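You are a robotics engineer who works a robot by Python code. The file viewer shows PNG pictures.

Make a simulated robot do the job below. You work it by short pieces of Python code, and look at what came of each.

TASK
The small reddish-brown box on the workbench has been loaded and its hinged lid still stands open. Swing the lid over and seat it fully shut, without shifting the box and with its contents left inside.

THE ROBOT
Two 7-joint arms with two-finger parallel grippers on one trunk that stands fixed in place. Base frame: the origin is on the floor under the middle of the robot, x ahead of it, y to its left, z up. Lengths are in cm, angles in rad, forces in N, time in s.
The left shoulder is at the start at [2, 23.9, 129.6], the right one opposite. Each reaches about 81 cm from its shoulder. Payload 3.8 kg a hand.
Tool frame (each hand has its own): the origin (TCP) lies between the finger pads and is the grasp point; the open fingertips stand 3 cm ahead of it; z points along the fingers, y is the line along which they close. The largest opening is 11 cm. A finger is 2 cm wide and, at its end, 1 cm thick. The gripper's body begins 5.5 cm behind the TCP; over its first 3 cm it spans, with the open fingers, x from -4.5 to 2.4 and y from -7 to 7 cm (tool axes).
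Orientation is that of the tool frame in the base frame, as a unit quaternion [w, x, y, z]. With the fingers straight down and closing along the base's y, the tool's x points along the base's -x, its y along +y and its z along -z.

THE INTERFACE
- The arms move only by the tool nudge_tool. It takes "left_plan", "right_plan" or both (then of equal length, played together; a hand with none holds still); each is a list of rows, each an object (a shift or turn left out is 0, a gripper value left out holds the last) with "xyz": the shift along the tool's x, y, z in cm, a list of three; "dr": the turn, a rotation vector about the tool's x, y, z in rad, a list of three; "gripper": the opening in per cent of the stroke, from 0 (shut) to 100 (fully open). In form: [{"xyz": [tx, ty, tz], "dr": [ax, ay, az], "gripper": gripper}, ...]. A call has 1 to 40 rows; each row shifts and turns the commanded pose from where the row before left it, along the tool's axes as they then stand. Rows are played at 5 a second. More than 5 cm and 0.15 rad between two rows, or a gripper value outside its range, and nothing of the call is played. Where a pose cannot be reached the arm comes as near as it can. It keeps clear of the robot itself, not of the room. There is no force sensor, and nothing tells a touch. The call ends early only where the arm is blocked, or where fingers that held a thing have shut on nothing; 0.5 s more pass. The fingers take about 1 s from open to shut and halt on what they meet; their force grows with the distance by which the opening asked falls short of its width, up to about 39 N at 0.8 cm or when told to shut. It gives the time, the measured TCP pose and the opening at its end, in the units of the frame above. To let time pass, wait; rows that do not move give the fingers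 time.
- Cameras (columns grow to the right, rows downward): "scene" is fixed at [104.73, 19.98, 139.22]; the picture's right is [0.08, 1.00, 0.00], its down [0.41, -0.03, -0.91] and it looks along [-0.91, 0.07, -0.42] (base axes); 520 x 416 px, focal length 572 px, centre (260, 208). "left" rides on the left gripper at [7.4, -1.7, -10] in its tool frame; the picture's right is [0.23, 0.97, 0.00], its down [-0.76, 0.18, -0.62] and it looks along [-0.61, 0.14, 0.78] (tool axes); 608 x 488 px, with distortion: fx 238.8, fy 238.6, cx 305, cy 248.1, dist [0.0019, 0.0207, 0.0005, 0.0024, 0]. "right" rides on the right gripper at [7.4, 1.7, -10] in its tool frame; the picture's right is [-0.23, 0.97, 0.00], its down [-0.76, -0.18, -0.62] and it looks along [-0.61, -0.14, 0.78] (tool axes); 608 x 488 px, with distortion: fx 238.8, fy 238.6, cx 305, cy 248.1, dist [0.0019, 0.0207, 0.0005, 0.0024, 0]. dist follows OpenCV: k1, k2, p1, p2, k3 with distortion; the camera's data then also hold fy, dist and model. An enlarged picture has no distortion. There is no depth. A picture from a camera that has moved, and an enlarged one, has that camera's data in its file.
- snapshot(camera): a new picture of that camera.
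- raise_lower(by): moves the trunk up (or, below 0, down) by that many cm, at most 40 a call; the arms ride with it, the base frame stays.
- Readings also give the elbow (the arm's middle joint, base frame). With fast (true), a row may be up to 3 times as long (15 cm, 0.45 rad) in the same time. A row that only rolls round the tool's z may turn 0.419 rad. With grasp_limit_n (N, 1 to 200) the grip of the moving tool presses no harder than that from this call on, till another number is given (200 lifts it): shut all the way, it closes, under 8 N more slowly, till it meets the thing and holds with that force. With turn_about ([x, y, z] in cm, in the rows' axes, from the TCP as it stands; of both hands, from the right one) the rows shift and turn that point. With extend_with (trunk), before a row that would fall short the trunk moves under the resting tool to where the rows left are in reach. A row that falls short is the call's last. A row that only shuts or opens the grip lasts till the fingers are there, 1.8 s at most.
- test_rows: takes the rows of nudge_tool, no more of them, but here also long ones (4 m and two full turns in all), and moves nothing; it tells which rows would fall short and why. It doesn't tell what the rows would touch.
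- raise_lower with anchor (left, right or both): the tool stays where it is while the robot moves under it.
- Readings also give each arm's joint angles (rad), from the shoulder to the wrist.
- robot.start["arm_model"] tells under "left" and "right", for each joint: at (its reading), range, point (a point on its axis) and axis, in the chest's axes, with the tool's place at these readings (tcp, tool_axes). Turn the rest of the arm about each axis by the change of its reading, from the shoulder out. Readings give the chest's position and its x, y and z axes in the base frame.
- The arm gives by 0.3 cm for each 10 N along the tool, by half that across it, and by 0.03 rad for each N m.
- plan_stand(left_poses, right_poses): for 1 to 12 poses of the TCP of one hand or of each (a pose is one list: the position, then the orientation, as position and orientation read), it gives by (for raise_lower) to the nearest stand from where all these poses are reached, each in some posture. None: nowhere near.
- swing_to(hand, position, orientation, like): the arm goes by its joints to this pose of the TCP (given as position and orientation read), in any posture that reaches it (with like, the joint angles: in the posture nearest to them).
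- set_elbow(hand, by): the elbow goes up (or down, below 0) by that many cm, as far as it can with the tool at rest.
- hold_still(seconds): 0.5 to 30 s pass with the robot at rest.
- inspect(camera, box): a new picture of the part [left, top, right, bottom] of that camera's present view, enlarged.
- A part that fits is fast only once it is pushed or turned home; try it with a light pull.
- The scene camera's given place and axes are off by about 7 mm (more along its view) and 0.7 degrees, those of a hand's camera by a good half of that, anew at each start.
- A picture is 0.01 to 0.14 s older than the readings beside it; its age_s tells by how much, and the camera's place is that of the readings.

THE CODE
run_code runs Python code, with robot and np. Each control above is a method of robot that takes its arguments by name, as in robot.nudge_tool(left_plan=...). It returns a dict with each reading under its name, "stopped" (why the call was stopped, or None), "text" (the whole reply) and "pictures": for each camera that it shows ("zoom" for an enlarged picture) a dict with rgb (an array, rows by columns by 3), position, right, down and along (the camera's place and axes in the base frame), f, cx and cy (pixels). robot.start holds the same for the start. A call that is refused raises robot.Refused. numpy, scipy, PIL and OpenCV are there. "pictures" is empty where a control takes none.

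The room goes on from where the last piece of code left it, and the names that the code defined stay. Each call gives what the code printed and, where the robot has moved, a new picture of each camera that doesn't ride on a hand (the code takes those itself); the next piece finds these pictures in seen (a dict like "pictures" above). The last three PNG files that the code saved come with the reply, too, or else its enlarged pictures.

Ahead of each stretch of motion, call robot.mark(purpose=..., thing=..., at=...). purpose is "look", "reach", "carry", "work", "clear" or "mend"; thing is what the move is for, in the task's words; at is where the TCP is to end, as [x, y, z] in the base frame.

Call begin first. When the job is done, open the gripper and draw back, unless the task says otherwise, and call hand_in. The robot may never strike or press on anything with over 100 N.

Request:
begin()

```text
The code runs in /workdir/runs/start0.
clock: 0.0
left_position: [32.29, 48.45, 124.26]
left_orientation: [0.0, -0.001, 1.0, -0.001]
left_gripper_width: 11.03
left_joint angles: [0.133, 1.766, 0.143, 1.881, 1.845, -1.772, 0.34]
left_elbow: [3.77, 55.57, 136.99]
right_position: [41.62, 6.26, 123.89]
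right_orientation: [0.0, 0.0, 1.0, -0.001]
right_gripper_width: 11.01
right_joint angles: [1.768, 0.028, -1.401, 1.382, -1.407, 1.777, -1.754]
right_elbow: [33.51, -21.72, 136.41]
trunk travel left (down, up): [-39.3, 17.7]
chest position: [0.11, -0.05, 129.59]
chest axes: [[1.0, 0.0004, 0.0], [-0.0004, 1.0, 0.0], [0.0, 0.0, 1.0]]
at 0 s; pictures: scene
```

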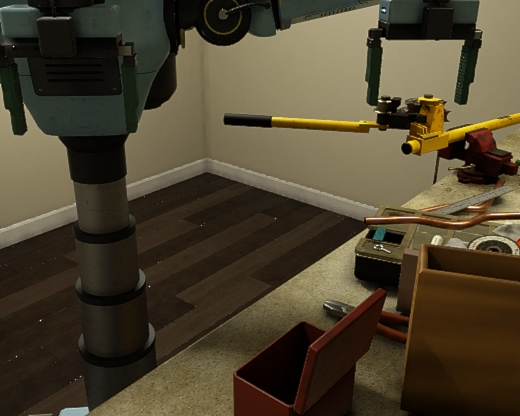

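```python
from PIL import Image
print(robot.start.keys())
print(robot.start['arm_model'])
def save(p,name,scale=1):
    im=Image.fromarray(np.asarray(p['rgb']).astype(np.uint8))
    if scale!=1: im=im.resize((int(im.width*scale),int(im.height*scale)),Image.LANCZOS)
    im.save(name)
P0={}
for c in ['left','right','scene']:
    r=robot.snapshot(camera=c); p=r['pictures'][c]; P0[c]=p
    print(c,{k:v for k,v in p.items() if k!='rgb'})
save(P0['left'],'l0.png',2);save(P0['right'],'r0.png',2)
r=robot.inspect(camera='scene',box=[220,270,400,416]); Z0=r['pictures']['zoom']; save(Z0,'z0.png')
print({k:v for k,v in Z0.items() if k!='rgb'},Z0['rgb'].shape)
```

```text
dict_keys(['stopped', 'text', 'clock', 'left_position', 'left_orientation', 'left_gripper_width', 'left_joint angles', 'left_elbow', 'right_position', 'right_orientation', 'right_gripper_width', 'right_joint angles', 'right_elbow', 'trunk travel left (down, up)', 'chest position', 'chest axes', 'pictures', 'arm_model'])
{'left': {'at': [0.13334, 1.76575, 0.14347, 1.88129, 1.84534, -1.77099, 0.33999], 'range': [[-1.15192, 2.96706], [-0.40143, 2.56563], [-2.56563, 2.56563], [0.03491, 2.51327], [-2.86234, 2.86234], [-2.00713, 2.00713], [-3.00197, 3.00197]], 'point': [[2.0, 16.98, 0.0], [2.0, 23.88, 0.0], [1.75, 33.37, 1.86], [4.02, 55.43, 6.99], [13.61, 55.06, 9.67], [32.32, 48.46, 13.7], [32.32, 48.46, 8.2]], 'axis': [[0.0, -1.0, 0.0], [0.9911, 0.0, 0.133], [0.0258, -0.981, -0.192], [0.2708, 0.1918, -0.9433], [-0.9241, 0.3261, -0.199], [-0.3328, -0.943, 0.0001], [0.0, 0.0001, 1.0]], 'slides': [False, False, False, False, False, False, False], 'tcp': [32.32, 48.46, -5.3], 'tool_axes': [[-1.0, -0.0008, 0.0], [-0.0008, 1.0, -0.0001], [0.0, -0.0001, -1.0]]}, 'right': {'at': [1.76802, 0.02723, -1.4015, 1.38178, -1.40639,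 1.7764, -1.75336], 'range': [[-1.15192, 2.96706], [-0.40143, 2.56563], [-2.56563, 2.56563], [0.03491, 2.51327], [-2.86234, 2.86234], [-2.00713, 2.00713], [-3.00197, 3.00197]], 'point': [[2.0, -16.98, 0.0], [2.0, -23.88, 0.0], [11.48, -24.14, 1.89], [33.58, -21.84, 6.82], [38.13, -13.3, 9.24], [41.72, 6.18, 13.37], [41.72, 6.18, 7.87]], 'axis': [[0.0, -1.0, 0.0], [0.196, 0.0, -0.9806], [0.9802, -0.0272, 0.1959], [-0.1977, -0.1684, 0.9657], [0.1775, 0.9627, 0.2042], [-0.9834, 0.1814, -0.0001], [0.0001, 0.0, -1.0]], 'slides': [False, False, False, False, False, False, False], 'tcp': [41.72, 6.18, -5.63], 'tool_axes': [[-1.0, -0.0001, -0.0001], [-0.0001, 1.0, 0.0], [0.0001, 0.0, -1.0]]}}
left {'position': array([ 25.04,  46.84, 134.25]), 'right': array([-2.282e-01,  9.736e-01,  3.000e-04]), 'down': array([0.762 , 0.1784, 0.6226]), 'along': array([ 0.6061,  0.1423, -0.7825]), 'f': 238.8, 'cx': 305.0, 'cy': 248.1, 'fy': 238.6, 'dist': array([0.0019, 0.0207, 0.0005, 0.0024, 0.    ]), 'model': 'radial', 'age_s': 0.035}
right {'position': array([ 34.38,   7.99, 133.85]), 'right': array([ 2.262e-01,  9.741e-01, -3.000e-04]), 'down': array([ 0.7617, -0.1767,  0.6233]), 'along': array([ 0.6071, -0.1412, -0.782 ]), 'f': 238.8, 'cx': 305.0, 'cy': 248.1, 'fy': 238.6, 'dist': array([0.0019, 0.0207, 0.0005, 0.0024, 0.    ]), 'model': 'radial', 'age_s': 0.023}
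scene {'position': array([104.73,  19.98, 139.22]), 'right': array([0.0823, 0.9966, 0.    ]), 'down': array([ 0.4139, -0.0342, -0.9097]), 'along': array([-0.9066,  0.0749, -0.4153]), 'f': 571.5, 'cx': 260.0, 'cy': 208.0, 'age_s': 0.023}
{'position': array([104.73,  19.98, 139.22]), 'right': array([0.0823, 0.9966, 0.    ]), 'down': array([ 0.4139, -0.0342, -0.9097]), 'along': array([-0.9066,  0.0749, -0.4153]), 'f': 1628.3, 'cx': 117.5, 'cy': -176.7, 'age_s': 0.023} (416, 520, 3)
at 0 s; pictures: l0.png, r0.png, z0.png
```

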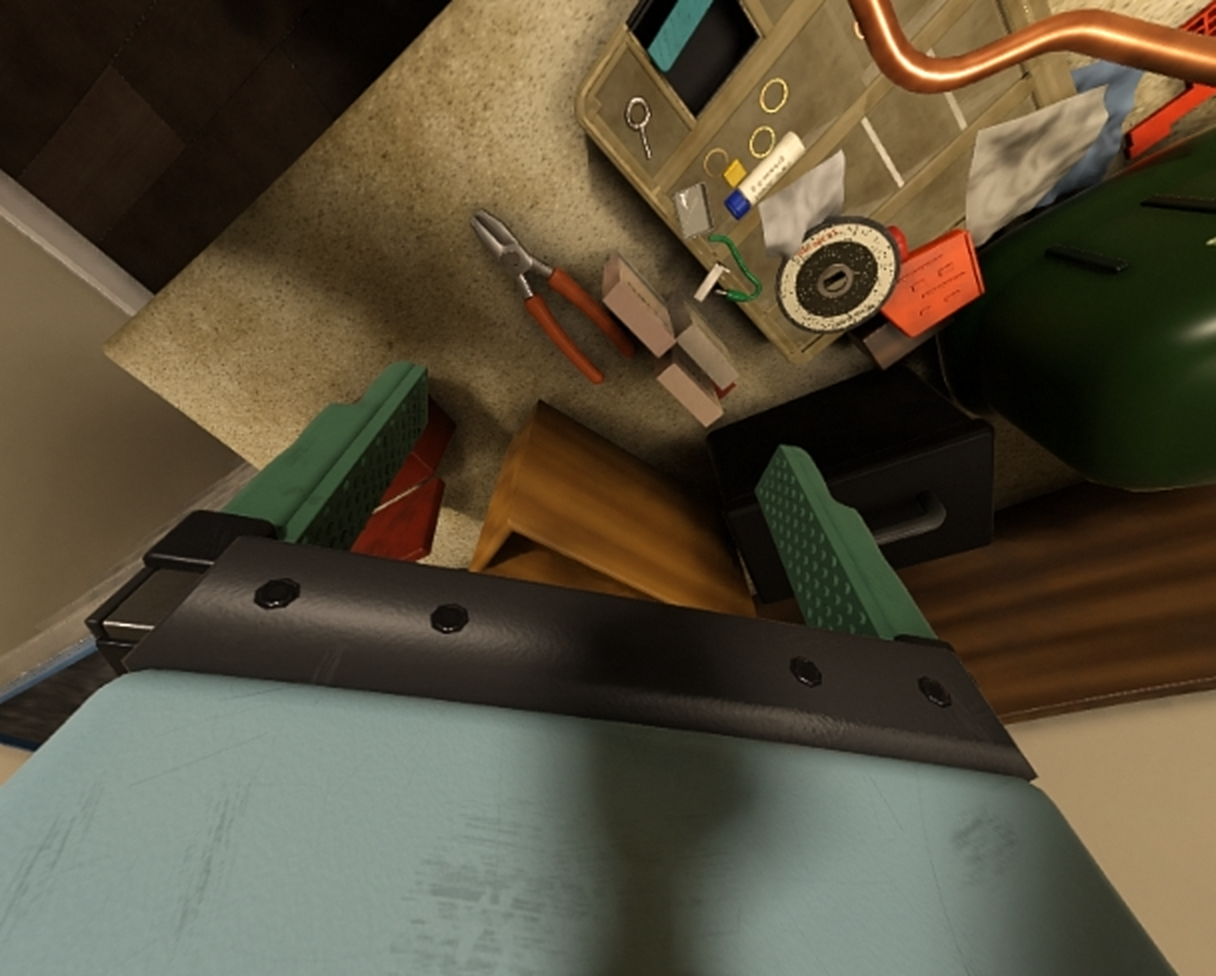

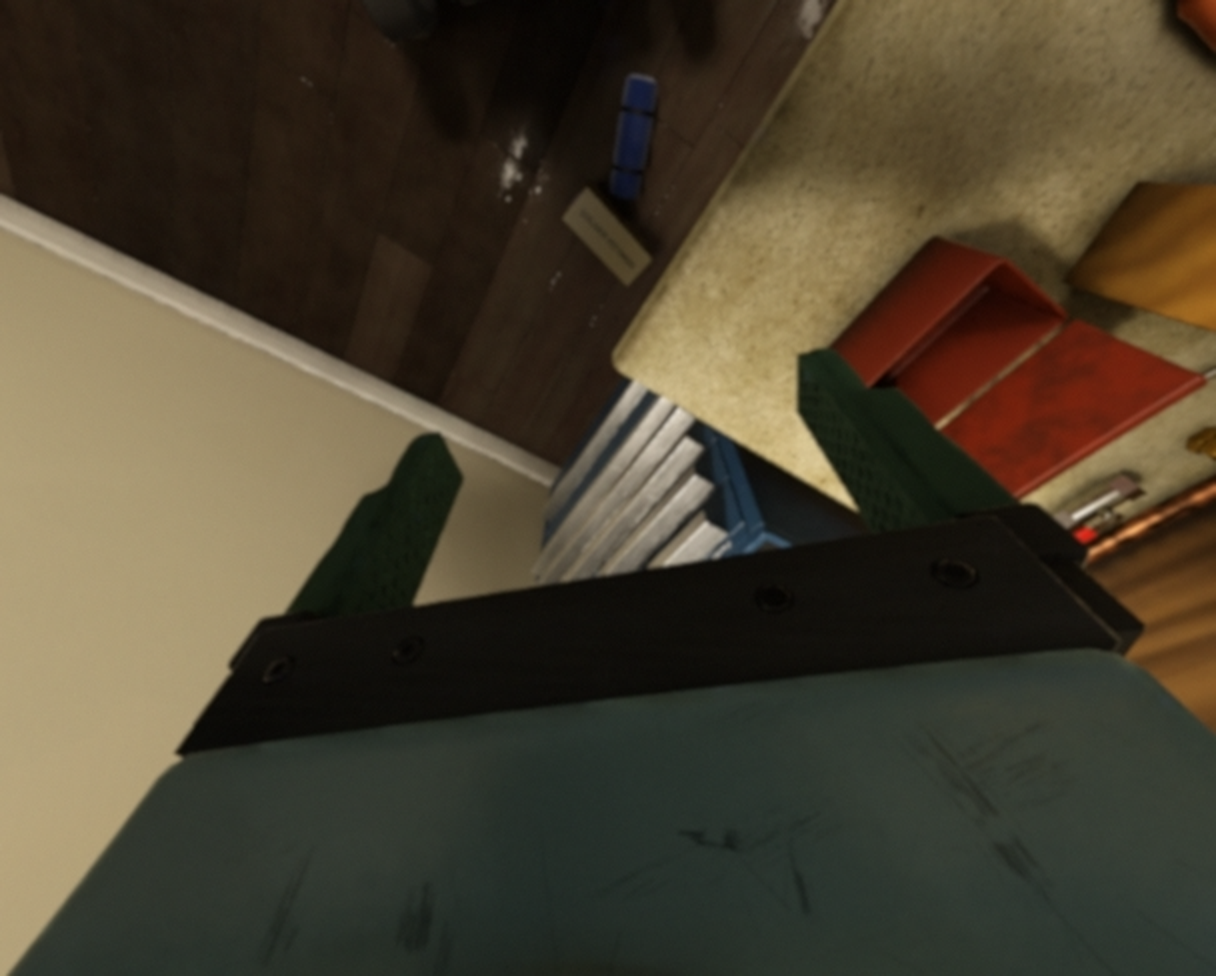

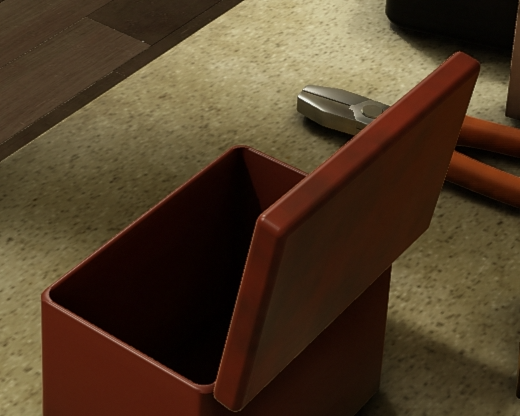

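```python
r=robot.inspect(camera='right',box=[400,90,608,270]); ZR=r['pictures']['zoom']; save(ZR,'zr.png',2)
print({k:v for k,v in ZR.items() if k!='rgb'},ZR['rgb'].shape)
r=robot.inspect(camera='left',box=[150,170,300,300]); ZL=r['pictures']['zoom']; save(ZL,'zl.png',2)
print({k:v for k,v in ZL.items() if k!='rgb'},ZL['rgb'].shape)
save(Z0,'z0.png',2)
```

```text
{'position': array([ 34.38,   7.99, 133.85]), 'right': array([ 2.262e-01,  9.741e-01, -3.000e-04]), 'down': array([ 0.7617, -0.1767,  0.6233]), 'along': array([ 0.6071, -0.1412, -0.782 ]), 'f': 650.2, 'cx': -214.7, 'cy': 426.9, 'age_s': 0.023} (486, 608, 3)
{'position': array([ 25.04,  46.84, 134.25]), 'right': array([-2.282e-01,  9.736e-01,  3.000e-04]), 'down': array([0.762 , 0.1784, 0.6226]), 'along': array([ 0.6061,  0.1423, -0.7825]), 'f': 892.6, 'cx': 602.9, 'cy': 292.2, 'age_s': 0.035} (486, 608, 3)
at 0 s; pictures: zr.png, zl.png, z0.png
```

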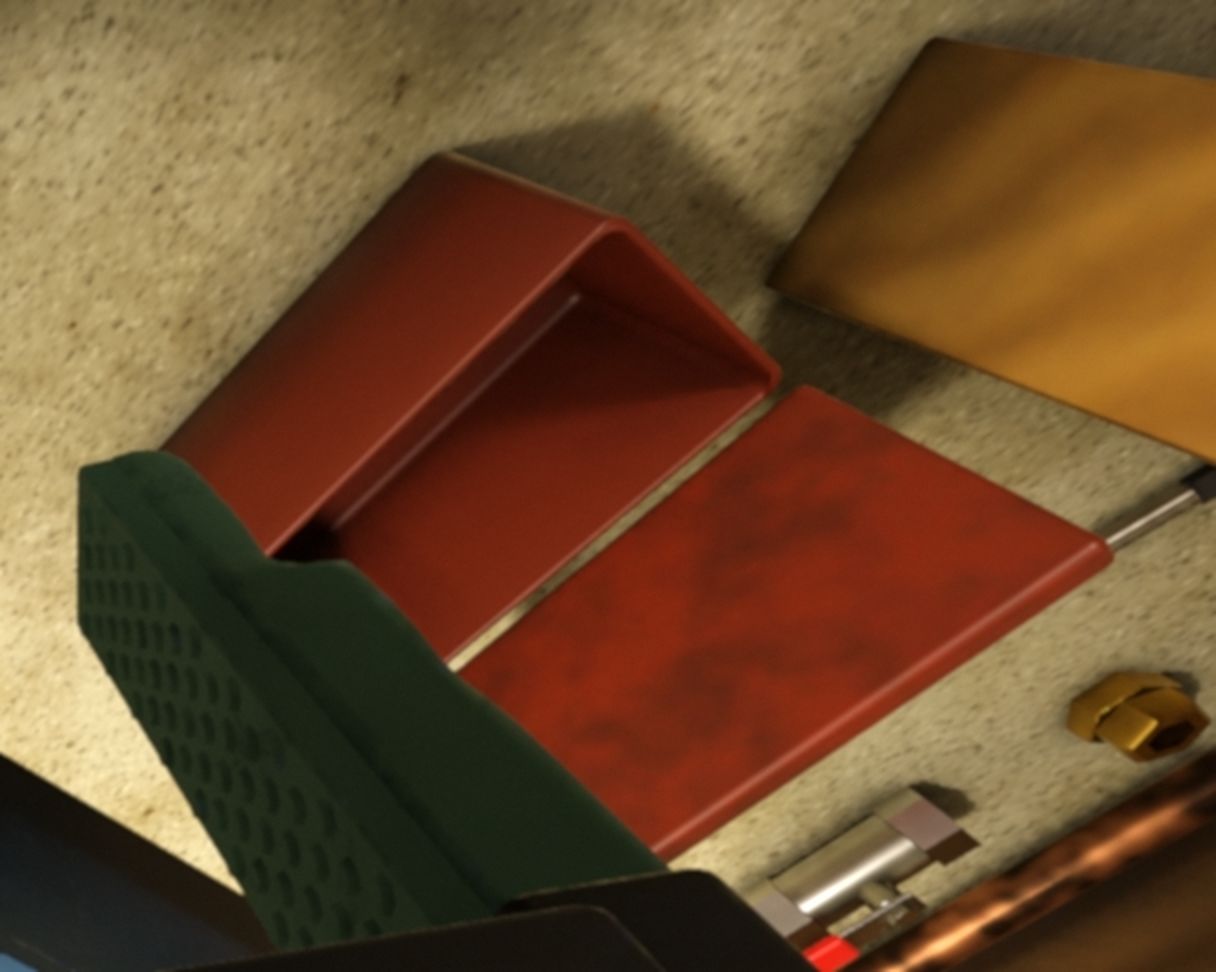

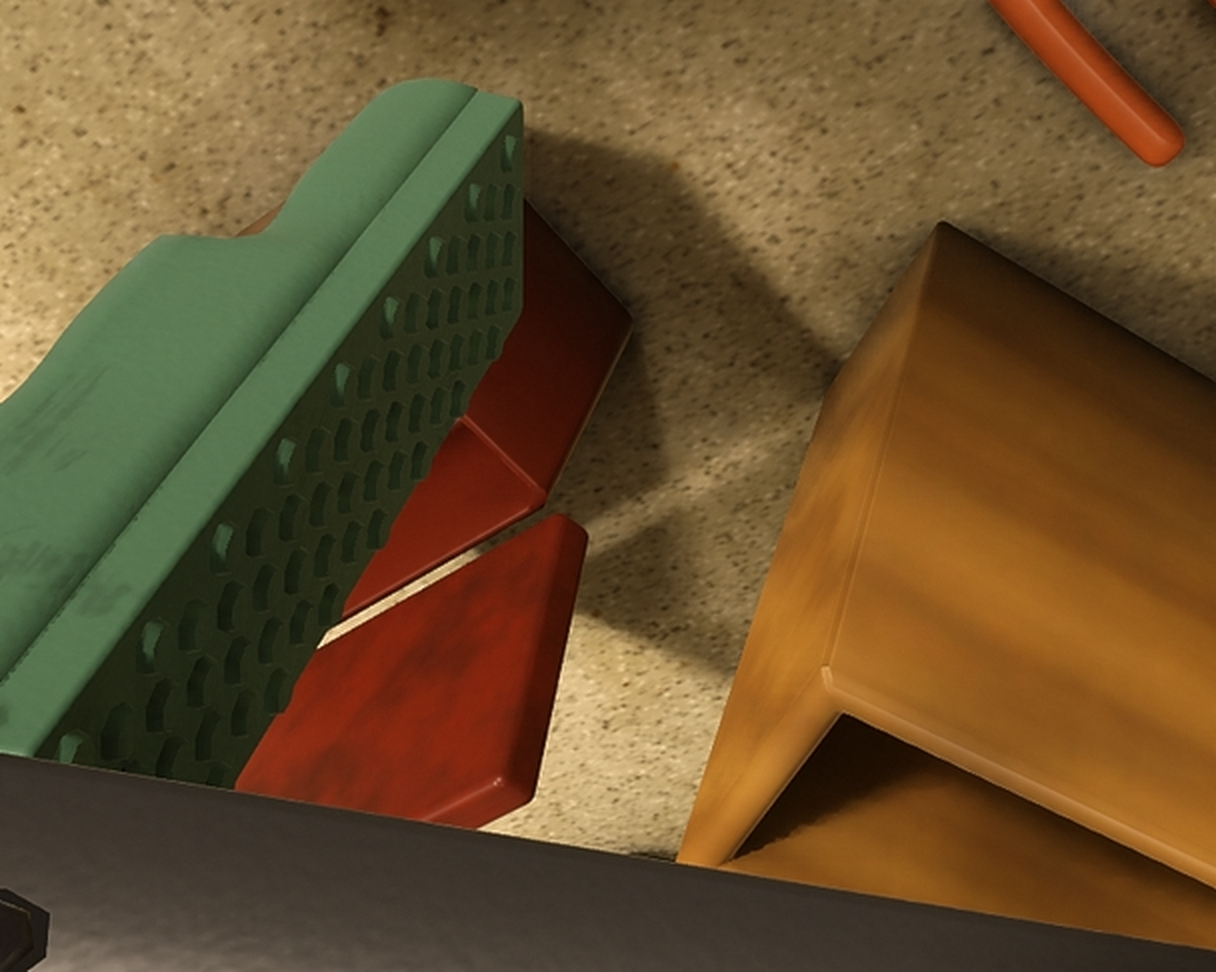

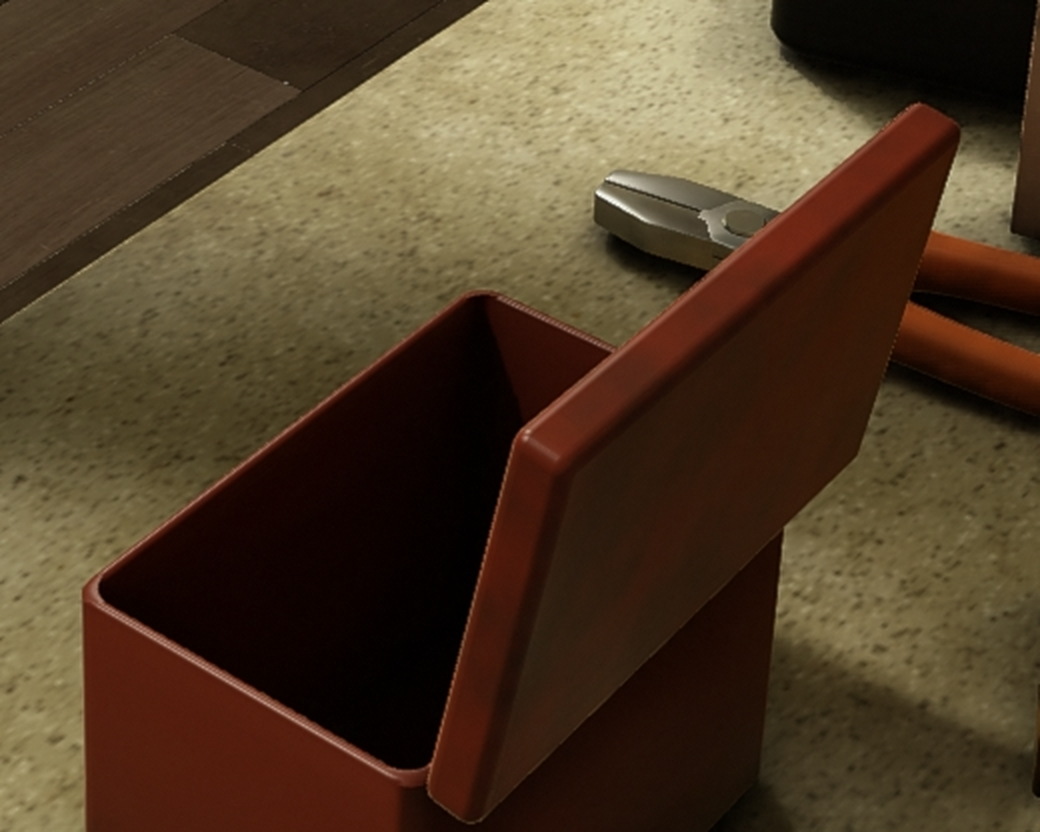

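```python
def ray(p,u,v,s=2):
    u=u/s;v=v/s
    d=np.array(p['along'])+np.array(p['right'])*(u-p['cx'])/p['f']+np.array(p['down'])*(v-p['cy'])/p.get('fy',p['f'])
    return np.array(p['position'],float),d/np.linalg.norm(d)
def tri(*rs):
    A=np.zeros((3,3));b=np.zeros(3)
    for o,d in rs:
        M=np.eye(3)-np.outer(d,d);A+=M;b+=M@o
    x=np.linalg.solve(A,b)
    return x.round(2),[round(float(np.linalg.norm(np.cross(x-o,d))),2) for o,d in rs]
def onz(r,z):
    o,d=r; return (o+d*(z-o[2])/d[2]).round(2)
def proj(p,X,s=2):
    d=np.asarray(X,float)-np.array(p['position'])
    z=d@np.array(p['along'])
    return np.stack([(d@np.array(p['right']))/z*p['f']+p['cx'],(d@np.array(p['down']))/z*p.get('fy',p['f'])+p['cy']],-1)*s
print('A',tri(ray(Z0,483,290),ray(ZR,615,218)))
print('B',tri(ray(ZR,780,378),ray(ZL,547,500)))
print('C',tri(ray(Z0,918,101),ray(ZR,1100,538),ray(ZL,500,782)))
print('Cout',tri(ray(Z0,962,123),ray(ZL,534,802)))
print('D',tri(ray(Z0,760,780),ray(ZL,633,318)))
print('lid low in',tri(ray(ZR,800,384),ray(ZL,558,512)))
print('lid low out',tri(ray(Z0,858,455),ray(ZL,589,533)))
print('plier tip',tri(ray(Z0,597,195),ray(P0['left'],475,213)))
print('wood bottom',tri(ray(ZR,935,38),ray(ZL,943,221)))
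print('wood top',tri(ray(P0['scene'],421,244,1),ray(ZL,825,672)))
```

```text
A (array([47.94, 30.66, 98.48]), [0.85, 0.85])
B (array([53.36, 36.97, 98.74]), [0.23, 0.23])
C (array([ 54.48,  37.78, 106.8 ]), [0.99, 0.49, 0.69])
Cout (array([ 55.55,  38.18, 106.53]), [0.78, 0.78])
D (array([53.86, 35.98, 89.28]), [0.79, 0.79])
lid low in (array([53.49, 37.31, 99.  ]), [0.21, 0.21])
lid low out (array([54.6 , 37.15, 98.26]), [0.78, 0.78])
plier tip (array([33.19, 36.59, 89.73]), [1.05, 1.05])
wood bottom (array([48.24, 44.99, 90.24]), [0.23, 0.23])
wood top (array([ 48.54,  44.07, 108.28]), [0.88, 0.88])
at 0 s; pictures: none, as the robot has not moved
```

```python
import cv2
def draw(p,pts,name,s=2,lines=()):
    im=cv2.resize(np.asarray(p['rgb']).astype(np.uint8),None,fx=s,fy=s,interpolation=cv2.INTER_CUBIC)
    for X in pts:
        u,v=proj(p,X,s)
        if abs(u)<1e4 and abs(v)<1e4: cv2.circle(im,(int(round(u)),int(round(v))),3,(0,255,255),-1)
    for a,b in lines:
        ua=proj(p,a,s);ub=proj(p,b,s)
        cv2.line(im,tuple(int(round(t)) for t in ua),tuple(int(round(t)) for t in ub),(0,255,255),1,cv2.LINE_AA)
    Image.fromarray(im).save(name)
SL=robot.inspect(camera='scene',box=[355,15,485,119])['pictures']['zoom']
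SR=robot.inspect(camera='scene',box=[0,35,150,155])['pictures']['zoom']
def tips(c): return [np.array(c)+[dx,dy,-3] for dx in(-1,1) for dy in (-5.5,5.5)]
draw(SL,tips([32.29,48.45,124.26]),'sl.png');draw(SR,tips([41.62,6.26,123.89]),'sr.png')
print(proj(SL,tips([32.29,48.45,124.26])),proj(SR,tips([41.62,6.26,123.89])))
SW=robot.inspect(camera='scene',box=[300,220,520,416])['pictures']['zoom'];save(SW,'sw.png',2)
```

```text
[[256.69459134 648.21512343]
 [900.18748474 635.39422106]
 [291.8007872  677.42937623]
 [950.51164908 663.9756522 ]] [[297.03757201 632.26189983]
 [983.11256195 616.54734375]
 [263.78456435 668.29758486]
 [969.94287041 651.66394192]]
at 0 s; pictures: sl.png, sr.png, sw.png
```

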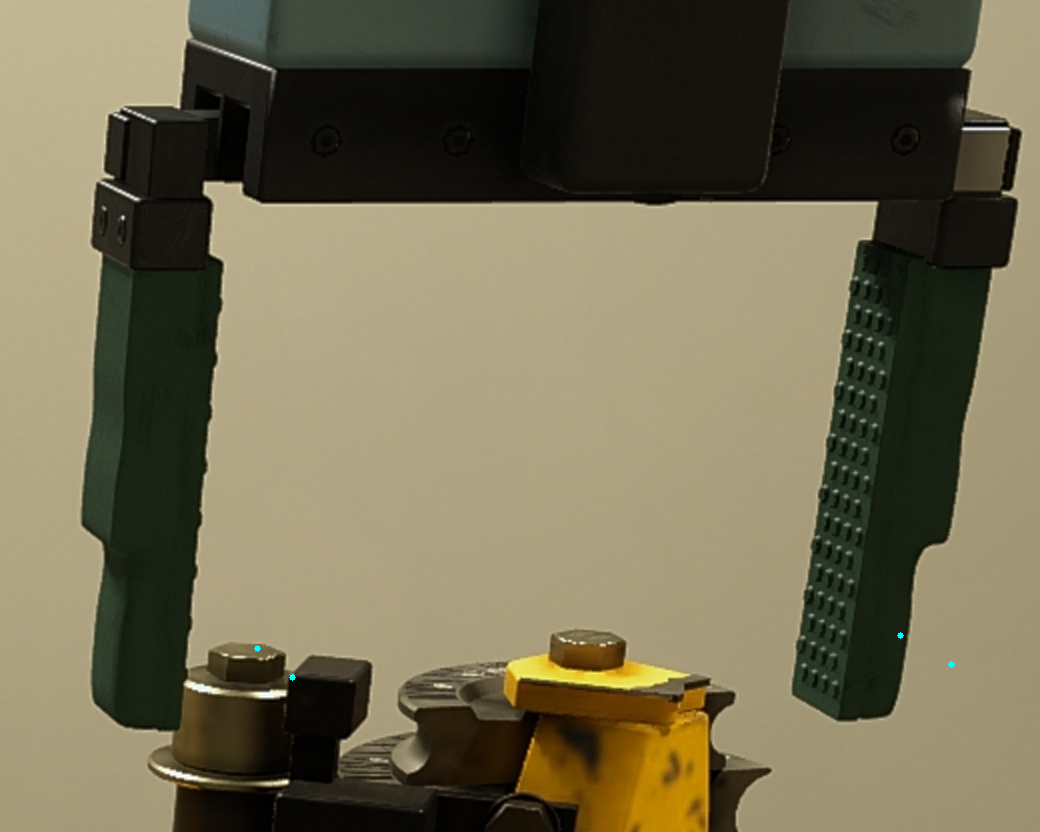

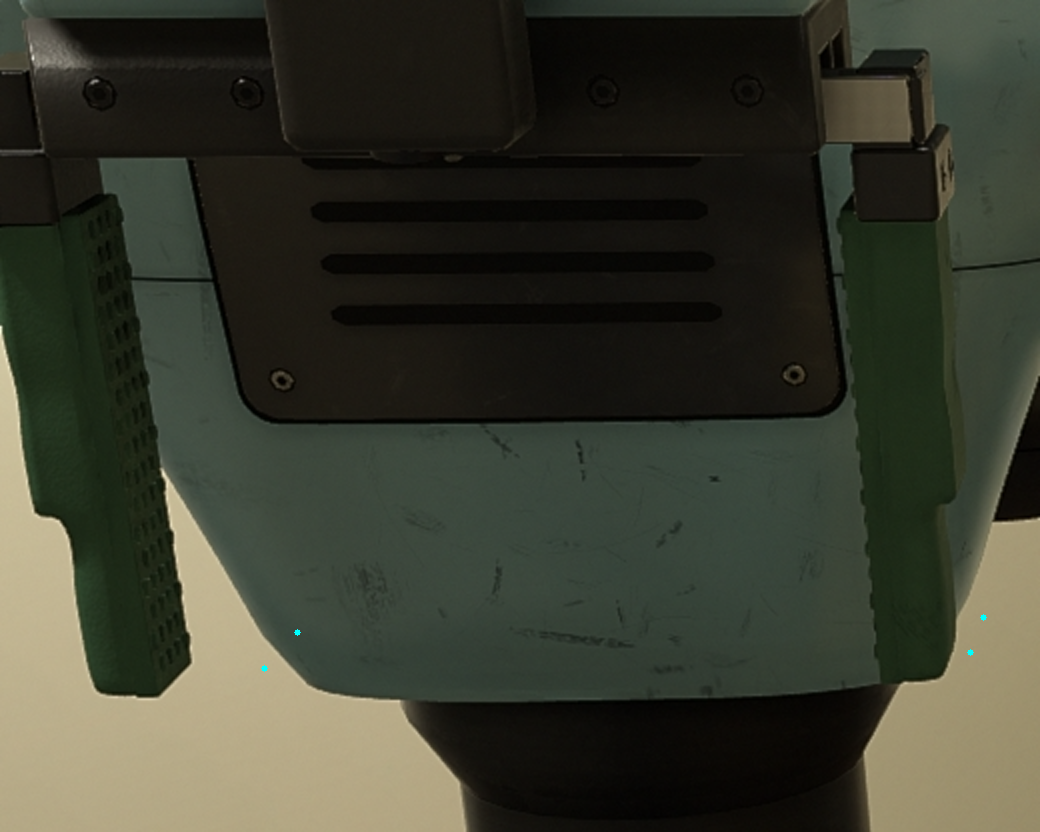

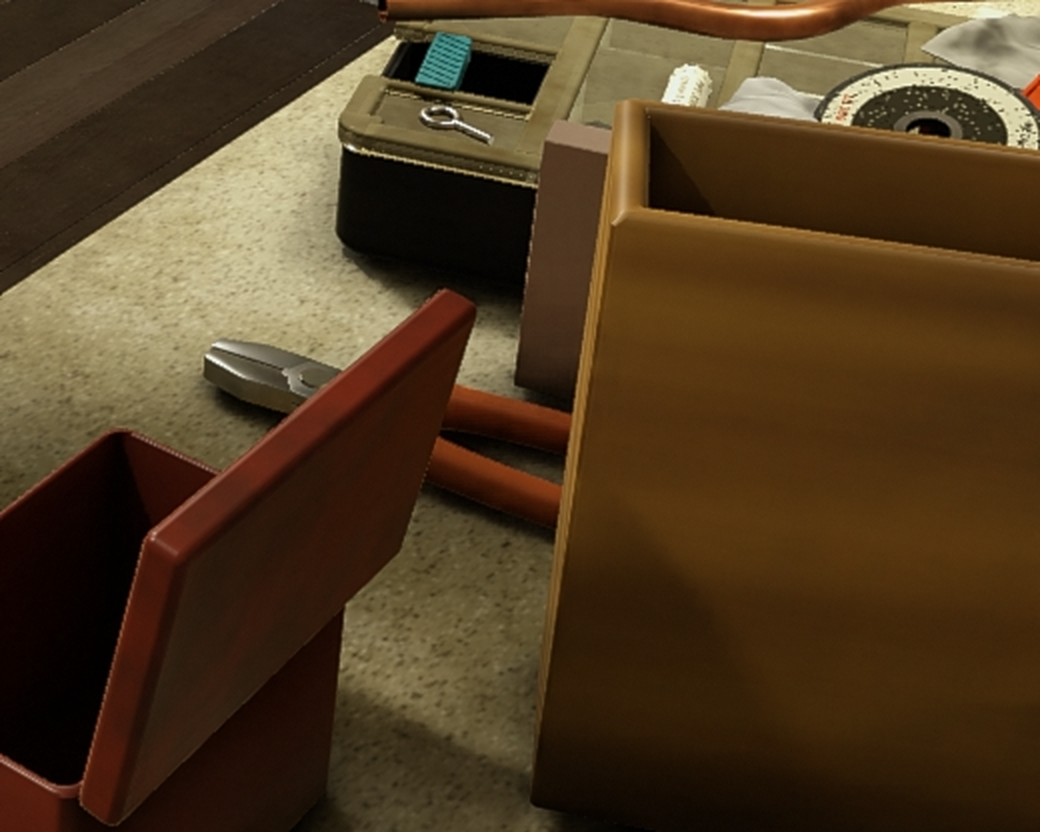

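```python
FR=robot.inspect(camera='right',box=[190,150,440,290])['pictures']['zoom']
FL=robot.inspect(camera='left',box=[170,150,420,290])['pictures']['zoom']
draw(FL,tips([32.29,48.45,124.26]),'fl.png');draw(FR,tips([41.62,6.26,123.89]),'fr.png')
print(proj(FL,tips([32.29,48.45,124.26])),proj(FR,tips([41.62,6.26,123.89])))
```

```text
[[ 205.39097827  274.2430268 ]
 [1085.38008732  463.30838078]
 [ 206.63396048  424.5379525 ]
 [1020.56108304  584.89286815]] [[ 123.17573983  463.81423917]
 [1004.36023945  276.22954504]
 [ 188.74861638  585.62468414]
 [1003.6480728   426.58940279]]
at 0 s; pictures: fl.png, fr.png
```

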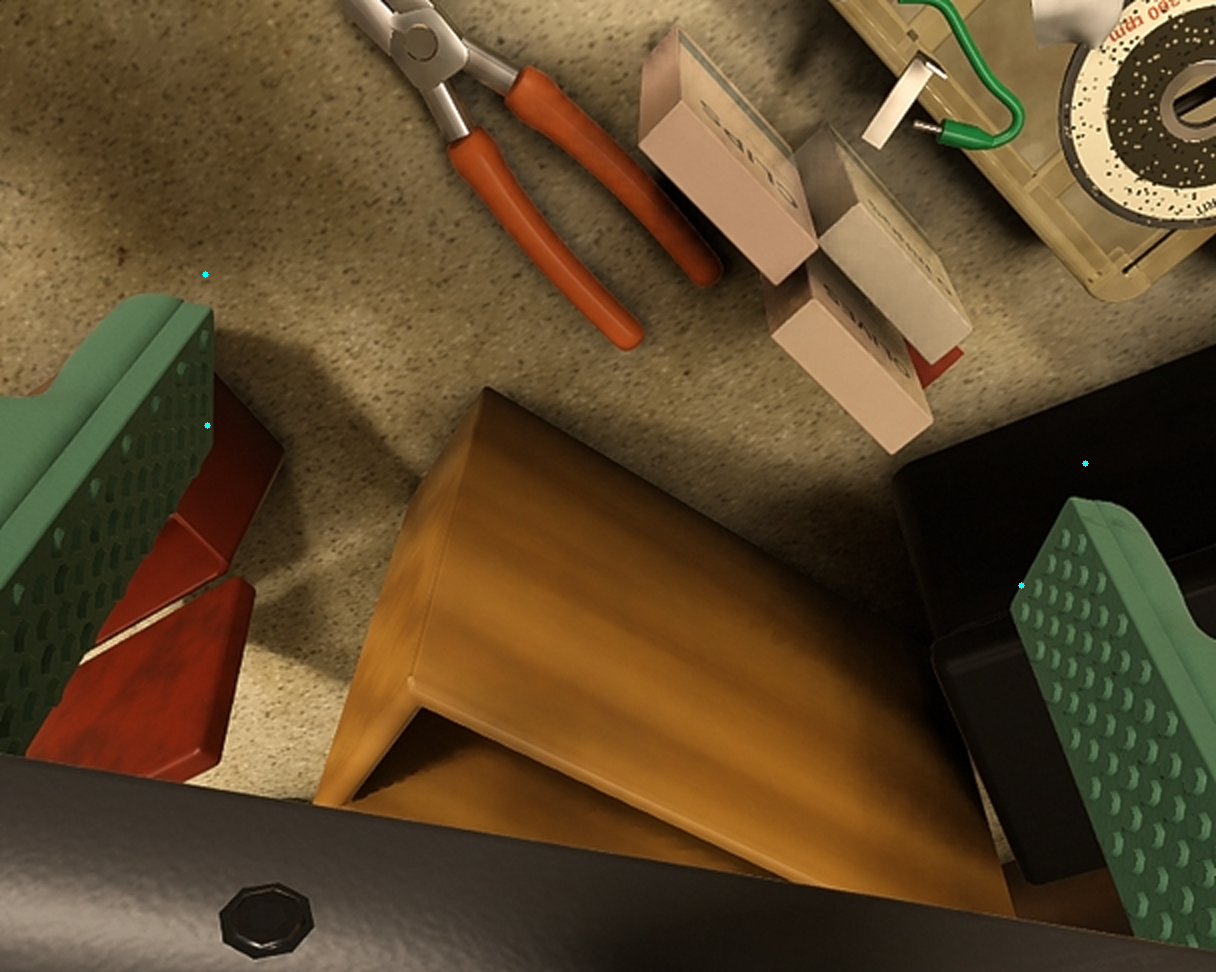

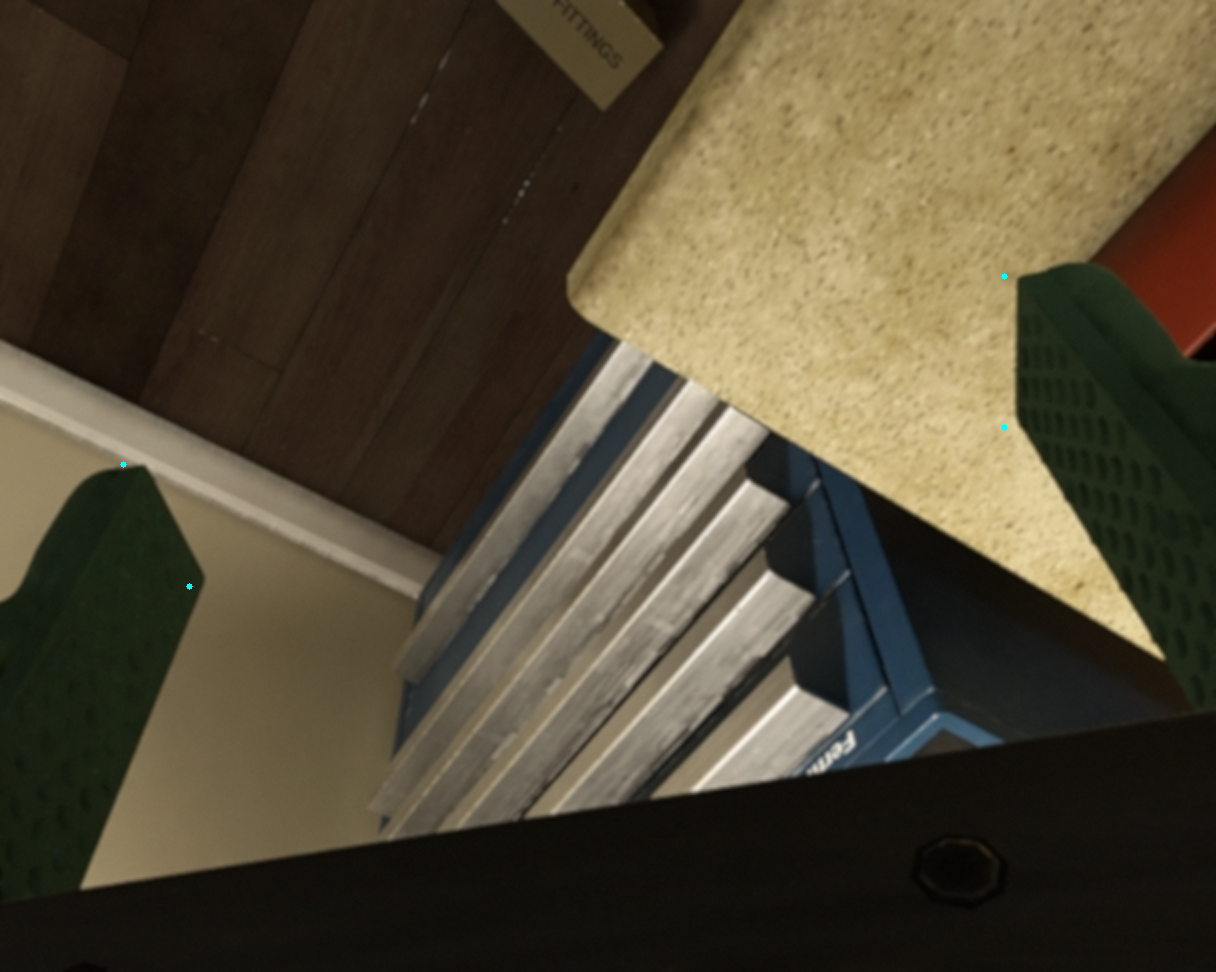

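```python
from scipy.optimize import least_squares
from scipy.spatial.transform import Rotation as Rot
def corr(p,c):
    M=np.stack([p['right'],p['down'],p['along']],1).astype(float)
    q=dict(p); q['position']=np.array(p['position'])+M@c[:3]
    M2=M@Rot.from_rotvec(c[3:]).as_matrix()
    q['right'],q['down'],q['along']=M2.T
    return q
names='bx by yaw L W zt zr n0 z0 th Wl t u0 u1'.split()
g0=np.array([53.4,37,-0.7,14,8.3,89.5,98.7,0.3,99,1.8,8.3,1.1,0,14])
def frame(g):
    U=np.array([np.cos(g[2]),np.sin(g[2]),0]);N=np.array([-np.sin(g[2]),np.cos(g[2]),0])
    return np.array([g[0],g[1],0]),U,N
def model(g):
    O,U,N=frame(g);Zv=np.array([0,0,1.])
    bx,by,yaw,L,W,zt,zr,n0,z0,th,Wl,t,u0,u1=g
    def B(i,j,k,r=0): return O+U*(r if i==0 else L-r)+N*(-r if j==0 else -W+r)+Zv*(zr if k else zt)
    e=-np.cos(th)*N+np.sin(th)*Zv; m=np.sin(th)*N+np.cos(th)*Zv
    def Ld(i,j,k): return O+U*(u1 if i else u0)+N*n0+Zv*z0+e*Wl*j+m*t*k
    return B,Ld
def edges(g):
    B,Ld=model(g);r=0.12
    return dict(frim=(B(0,1,1),B(1,1,1)),farrim=(B(1,0,1),B(1,1,1)),nearrim=(B(0,0,1),B(0,1,1)),rrim=(B(0,0,1),B(1,0,1)),
      vff=(B(1,1,0,r),B(1,1,1,r)),vrn=(B(0,0,0,r),B(0,0,1,r)),vfn=(B(0,1,0,r),B(0,1,1,r)),vrf=(B(1,0,0,r),B(1,0,1,r)),fbot=(B(0,1,0),B(1,1,0)),nbot=(B(0,0,0),B(0,1,0)),rbot=(B(0,0,0),B(1,0,0)),
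      lit=(Ld(0,1,0),Ld(1,1,0)),lot=(Ld(0,1,1),Ld(1,1,1)),lib=(Ld(0,0,0),Ld(1,0,0)),lob=(Ld(0,0,1),Ld(1,0,1)),
      lif=(Ld(1,0,0),Ld(1,1,0)),lof=(Ld(1,0,1),Ld(1,1,1)),lin=(Ld(0,0,0),Ld(0,1,0)),lon=(Ld(0,0,1),Ld(0,1,1)))
EO=[(0,Z0,dict(frim=[(100,573),(460,296)],farrim=[(100,610),(390,778)],nearrim=[(500,293),(615,348)],vff=[(84,600),(86,830)],vrn=[(783,530),(760,775)],
   lit=[(525,425),(910,105)],lif=[(514,440),(428,785)],lon=[(960,140),(858,455)],lob=[(858,457),(485,820)],rbot=[(755,788),(715,828)])),
 (1,ZR,dict(frim=[(600,228),(280,543)],fbot=[(432,157),(165,447)],nearrim=[(630,224),(778,365)],vfn=[(450,153),(615,216)],rrim=[(770,393),(447,660)],lib=[(795,388),(458,672)],lin=[(812,386),(1100,538)],lot=[(1108,566),(668,865)],lit=[(1090,545),(655,848)])),
 (2,ZL,dict(nbot=[(526,202),(630,313)],vrn=[(632,328),(548,495)],rrim=[(540,510),(345,617)],lib=[(553,514),(320,648)],lon=[(588,540),(535,795)],lot=[(528,803),(480,828)],nearrim=[(467,418),(544,490)]))]
TL=np.array([32.29,48.45,124.26]);TR=np.array([41.62,6.26,123.89]);hw=0.9
KP=[(0,SL,TL+[-hw,5.5,-3],(793,692)),(0,SL,TL+[hw,5.5,-3],(840,720)),(0,SL,TL+[hw,-5.5,-3],(180,729)),
    (0,SR,TR+[-hw,-5.5,-3],(191,664)),(0,SR,TR+[hw,-5.5,-3],(160,697)),(0,SR,TR+[hw,5.5,-3],(881,683)),
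    (1,FR,TR+[-hw,-5.5,-3],(145,465)),(1,FR,TR+[hw,-5.5,-3],(205,580)),(1,FR,TR+[-hw,5.5,-3],(1018,277)),(1,FR,TR+[hw,5.5,-3],(1016,417)),
    (2,FL,TL+[-hw,-5.5,-3],(213,308)),(2,FL,TL+[hw,-5.5,-3],(213,446)),(2,FL,TL+[-hw,5.5,-3],(1071,496)),(2,FL,TL+[hw,5.5,-3],(1010,606))]
def res(x):
    g=x[:14];C=x[14:32].reshape(3,6);E=edges(g);out=[]
    for ci,p,d in EO:
        q=corr(p,C[ci])
        for k,pts in d.items():
            a,b=proj(q,np.array(E[k]));n=np.array([b[1]-a[1],a[0]-b[0]]);n/=np.linalg.norm(n)
            out+=[(np.array(pt)-a)@n/3 for pt in pts]
    for ci,p,X,uv in KP:
        out+=list((proj(corr(p,C[ci]),X)-uv)/5)
    out+=list(C[0]/[.5,.5,.8,.01,.01,.01])+list(C[1]/[.3,.3,.4,.006,.006,.006])+list(C[2]/[.3,.3,.4,.006,.006,.006])
    return np.array(out)
s=least_squares(res,np.r_[g0,np.zeros(18)]);g=s.x[:14];C=s.x[14:].reshape(3,6)
sd=np.sqrt(np.diag(np.linalg.inv(s.jac.T@s.jac)))
for n,v,e in zip(names,g,sd):print(n,round(v,3),round(e,3))
print(C.round(3),s.cost,np.abs(s.fun).max());print(s.fun.round(1))
for i,(ci,p,d) in enumerate(EO): draw(corr(p,C[ci]),[],f'o{i}.png',2,edges(g).values())
```

```text
bx 53.299 0.111
by 37.063 0.094
yaw -0.785 0.004
L 12.812 0.073
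W 7.847 0.059
zt 90.197 0.137
zr 98.733 0.09
n0 0.188 0.058
z0 98.978 0.12
th 1.741 0.006
Wl 8.141 0.089
t 1.087 0.062
u0 -0.036 0.054
u1 12.761 0.151
[[ 0.441  0.146  0.145  0.012  0.017 -0.003]
 [-0.203  0.078 -0.137  0.    -0.001  0.004]
 [ 0.051 -0.267 -0.299  0.002  0.    -0.005]] 15.00985154539818 1.6605148506452434
[-0.6 -0.9  0.1 -0.  -0.6 -0.  -0.1  0.1  0.3  0.1 -0.   0.1 -0.1  0.1
  0.1  0.4 -0.1  0.4  1.2  0.6 -0.3  0.5  1.2  1.2  0.8 -0.1  0.3  0.2
 -0.5 -1.7 -0.4  0.3  0.7 -0.3  0.4  0.3 -0.6  0.   0.2 -0.   0.2  0.1
  0.6 -1.2  0.3  0.2 -0.2  0.1 -0.1  0.1  0.2 -0.4  0.   0.2 -0.5 -0.3
  1.1 -0.3  0.4  0.   0.3 -0.1 -1.2  0.1  0.3  0.5 -0.2 -0.7 -0.2  0.6
 -0.  -0.6 -0.1  0.8 -0.1 -0.7 -0.2  0.2  0.6 -0.7  0.9  0.3  0.2  1.2
  1.7 -0.3 -0.7  0.3 -0.3  0.  -0.1  0.6  0.2 -0.9 -0.7  0.3  0.  -0.8]
at 0 s; pictures: o0.png, o1.png, o2.png
```

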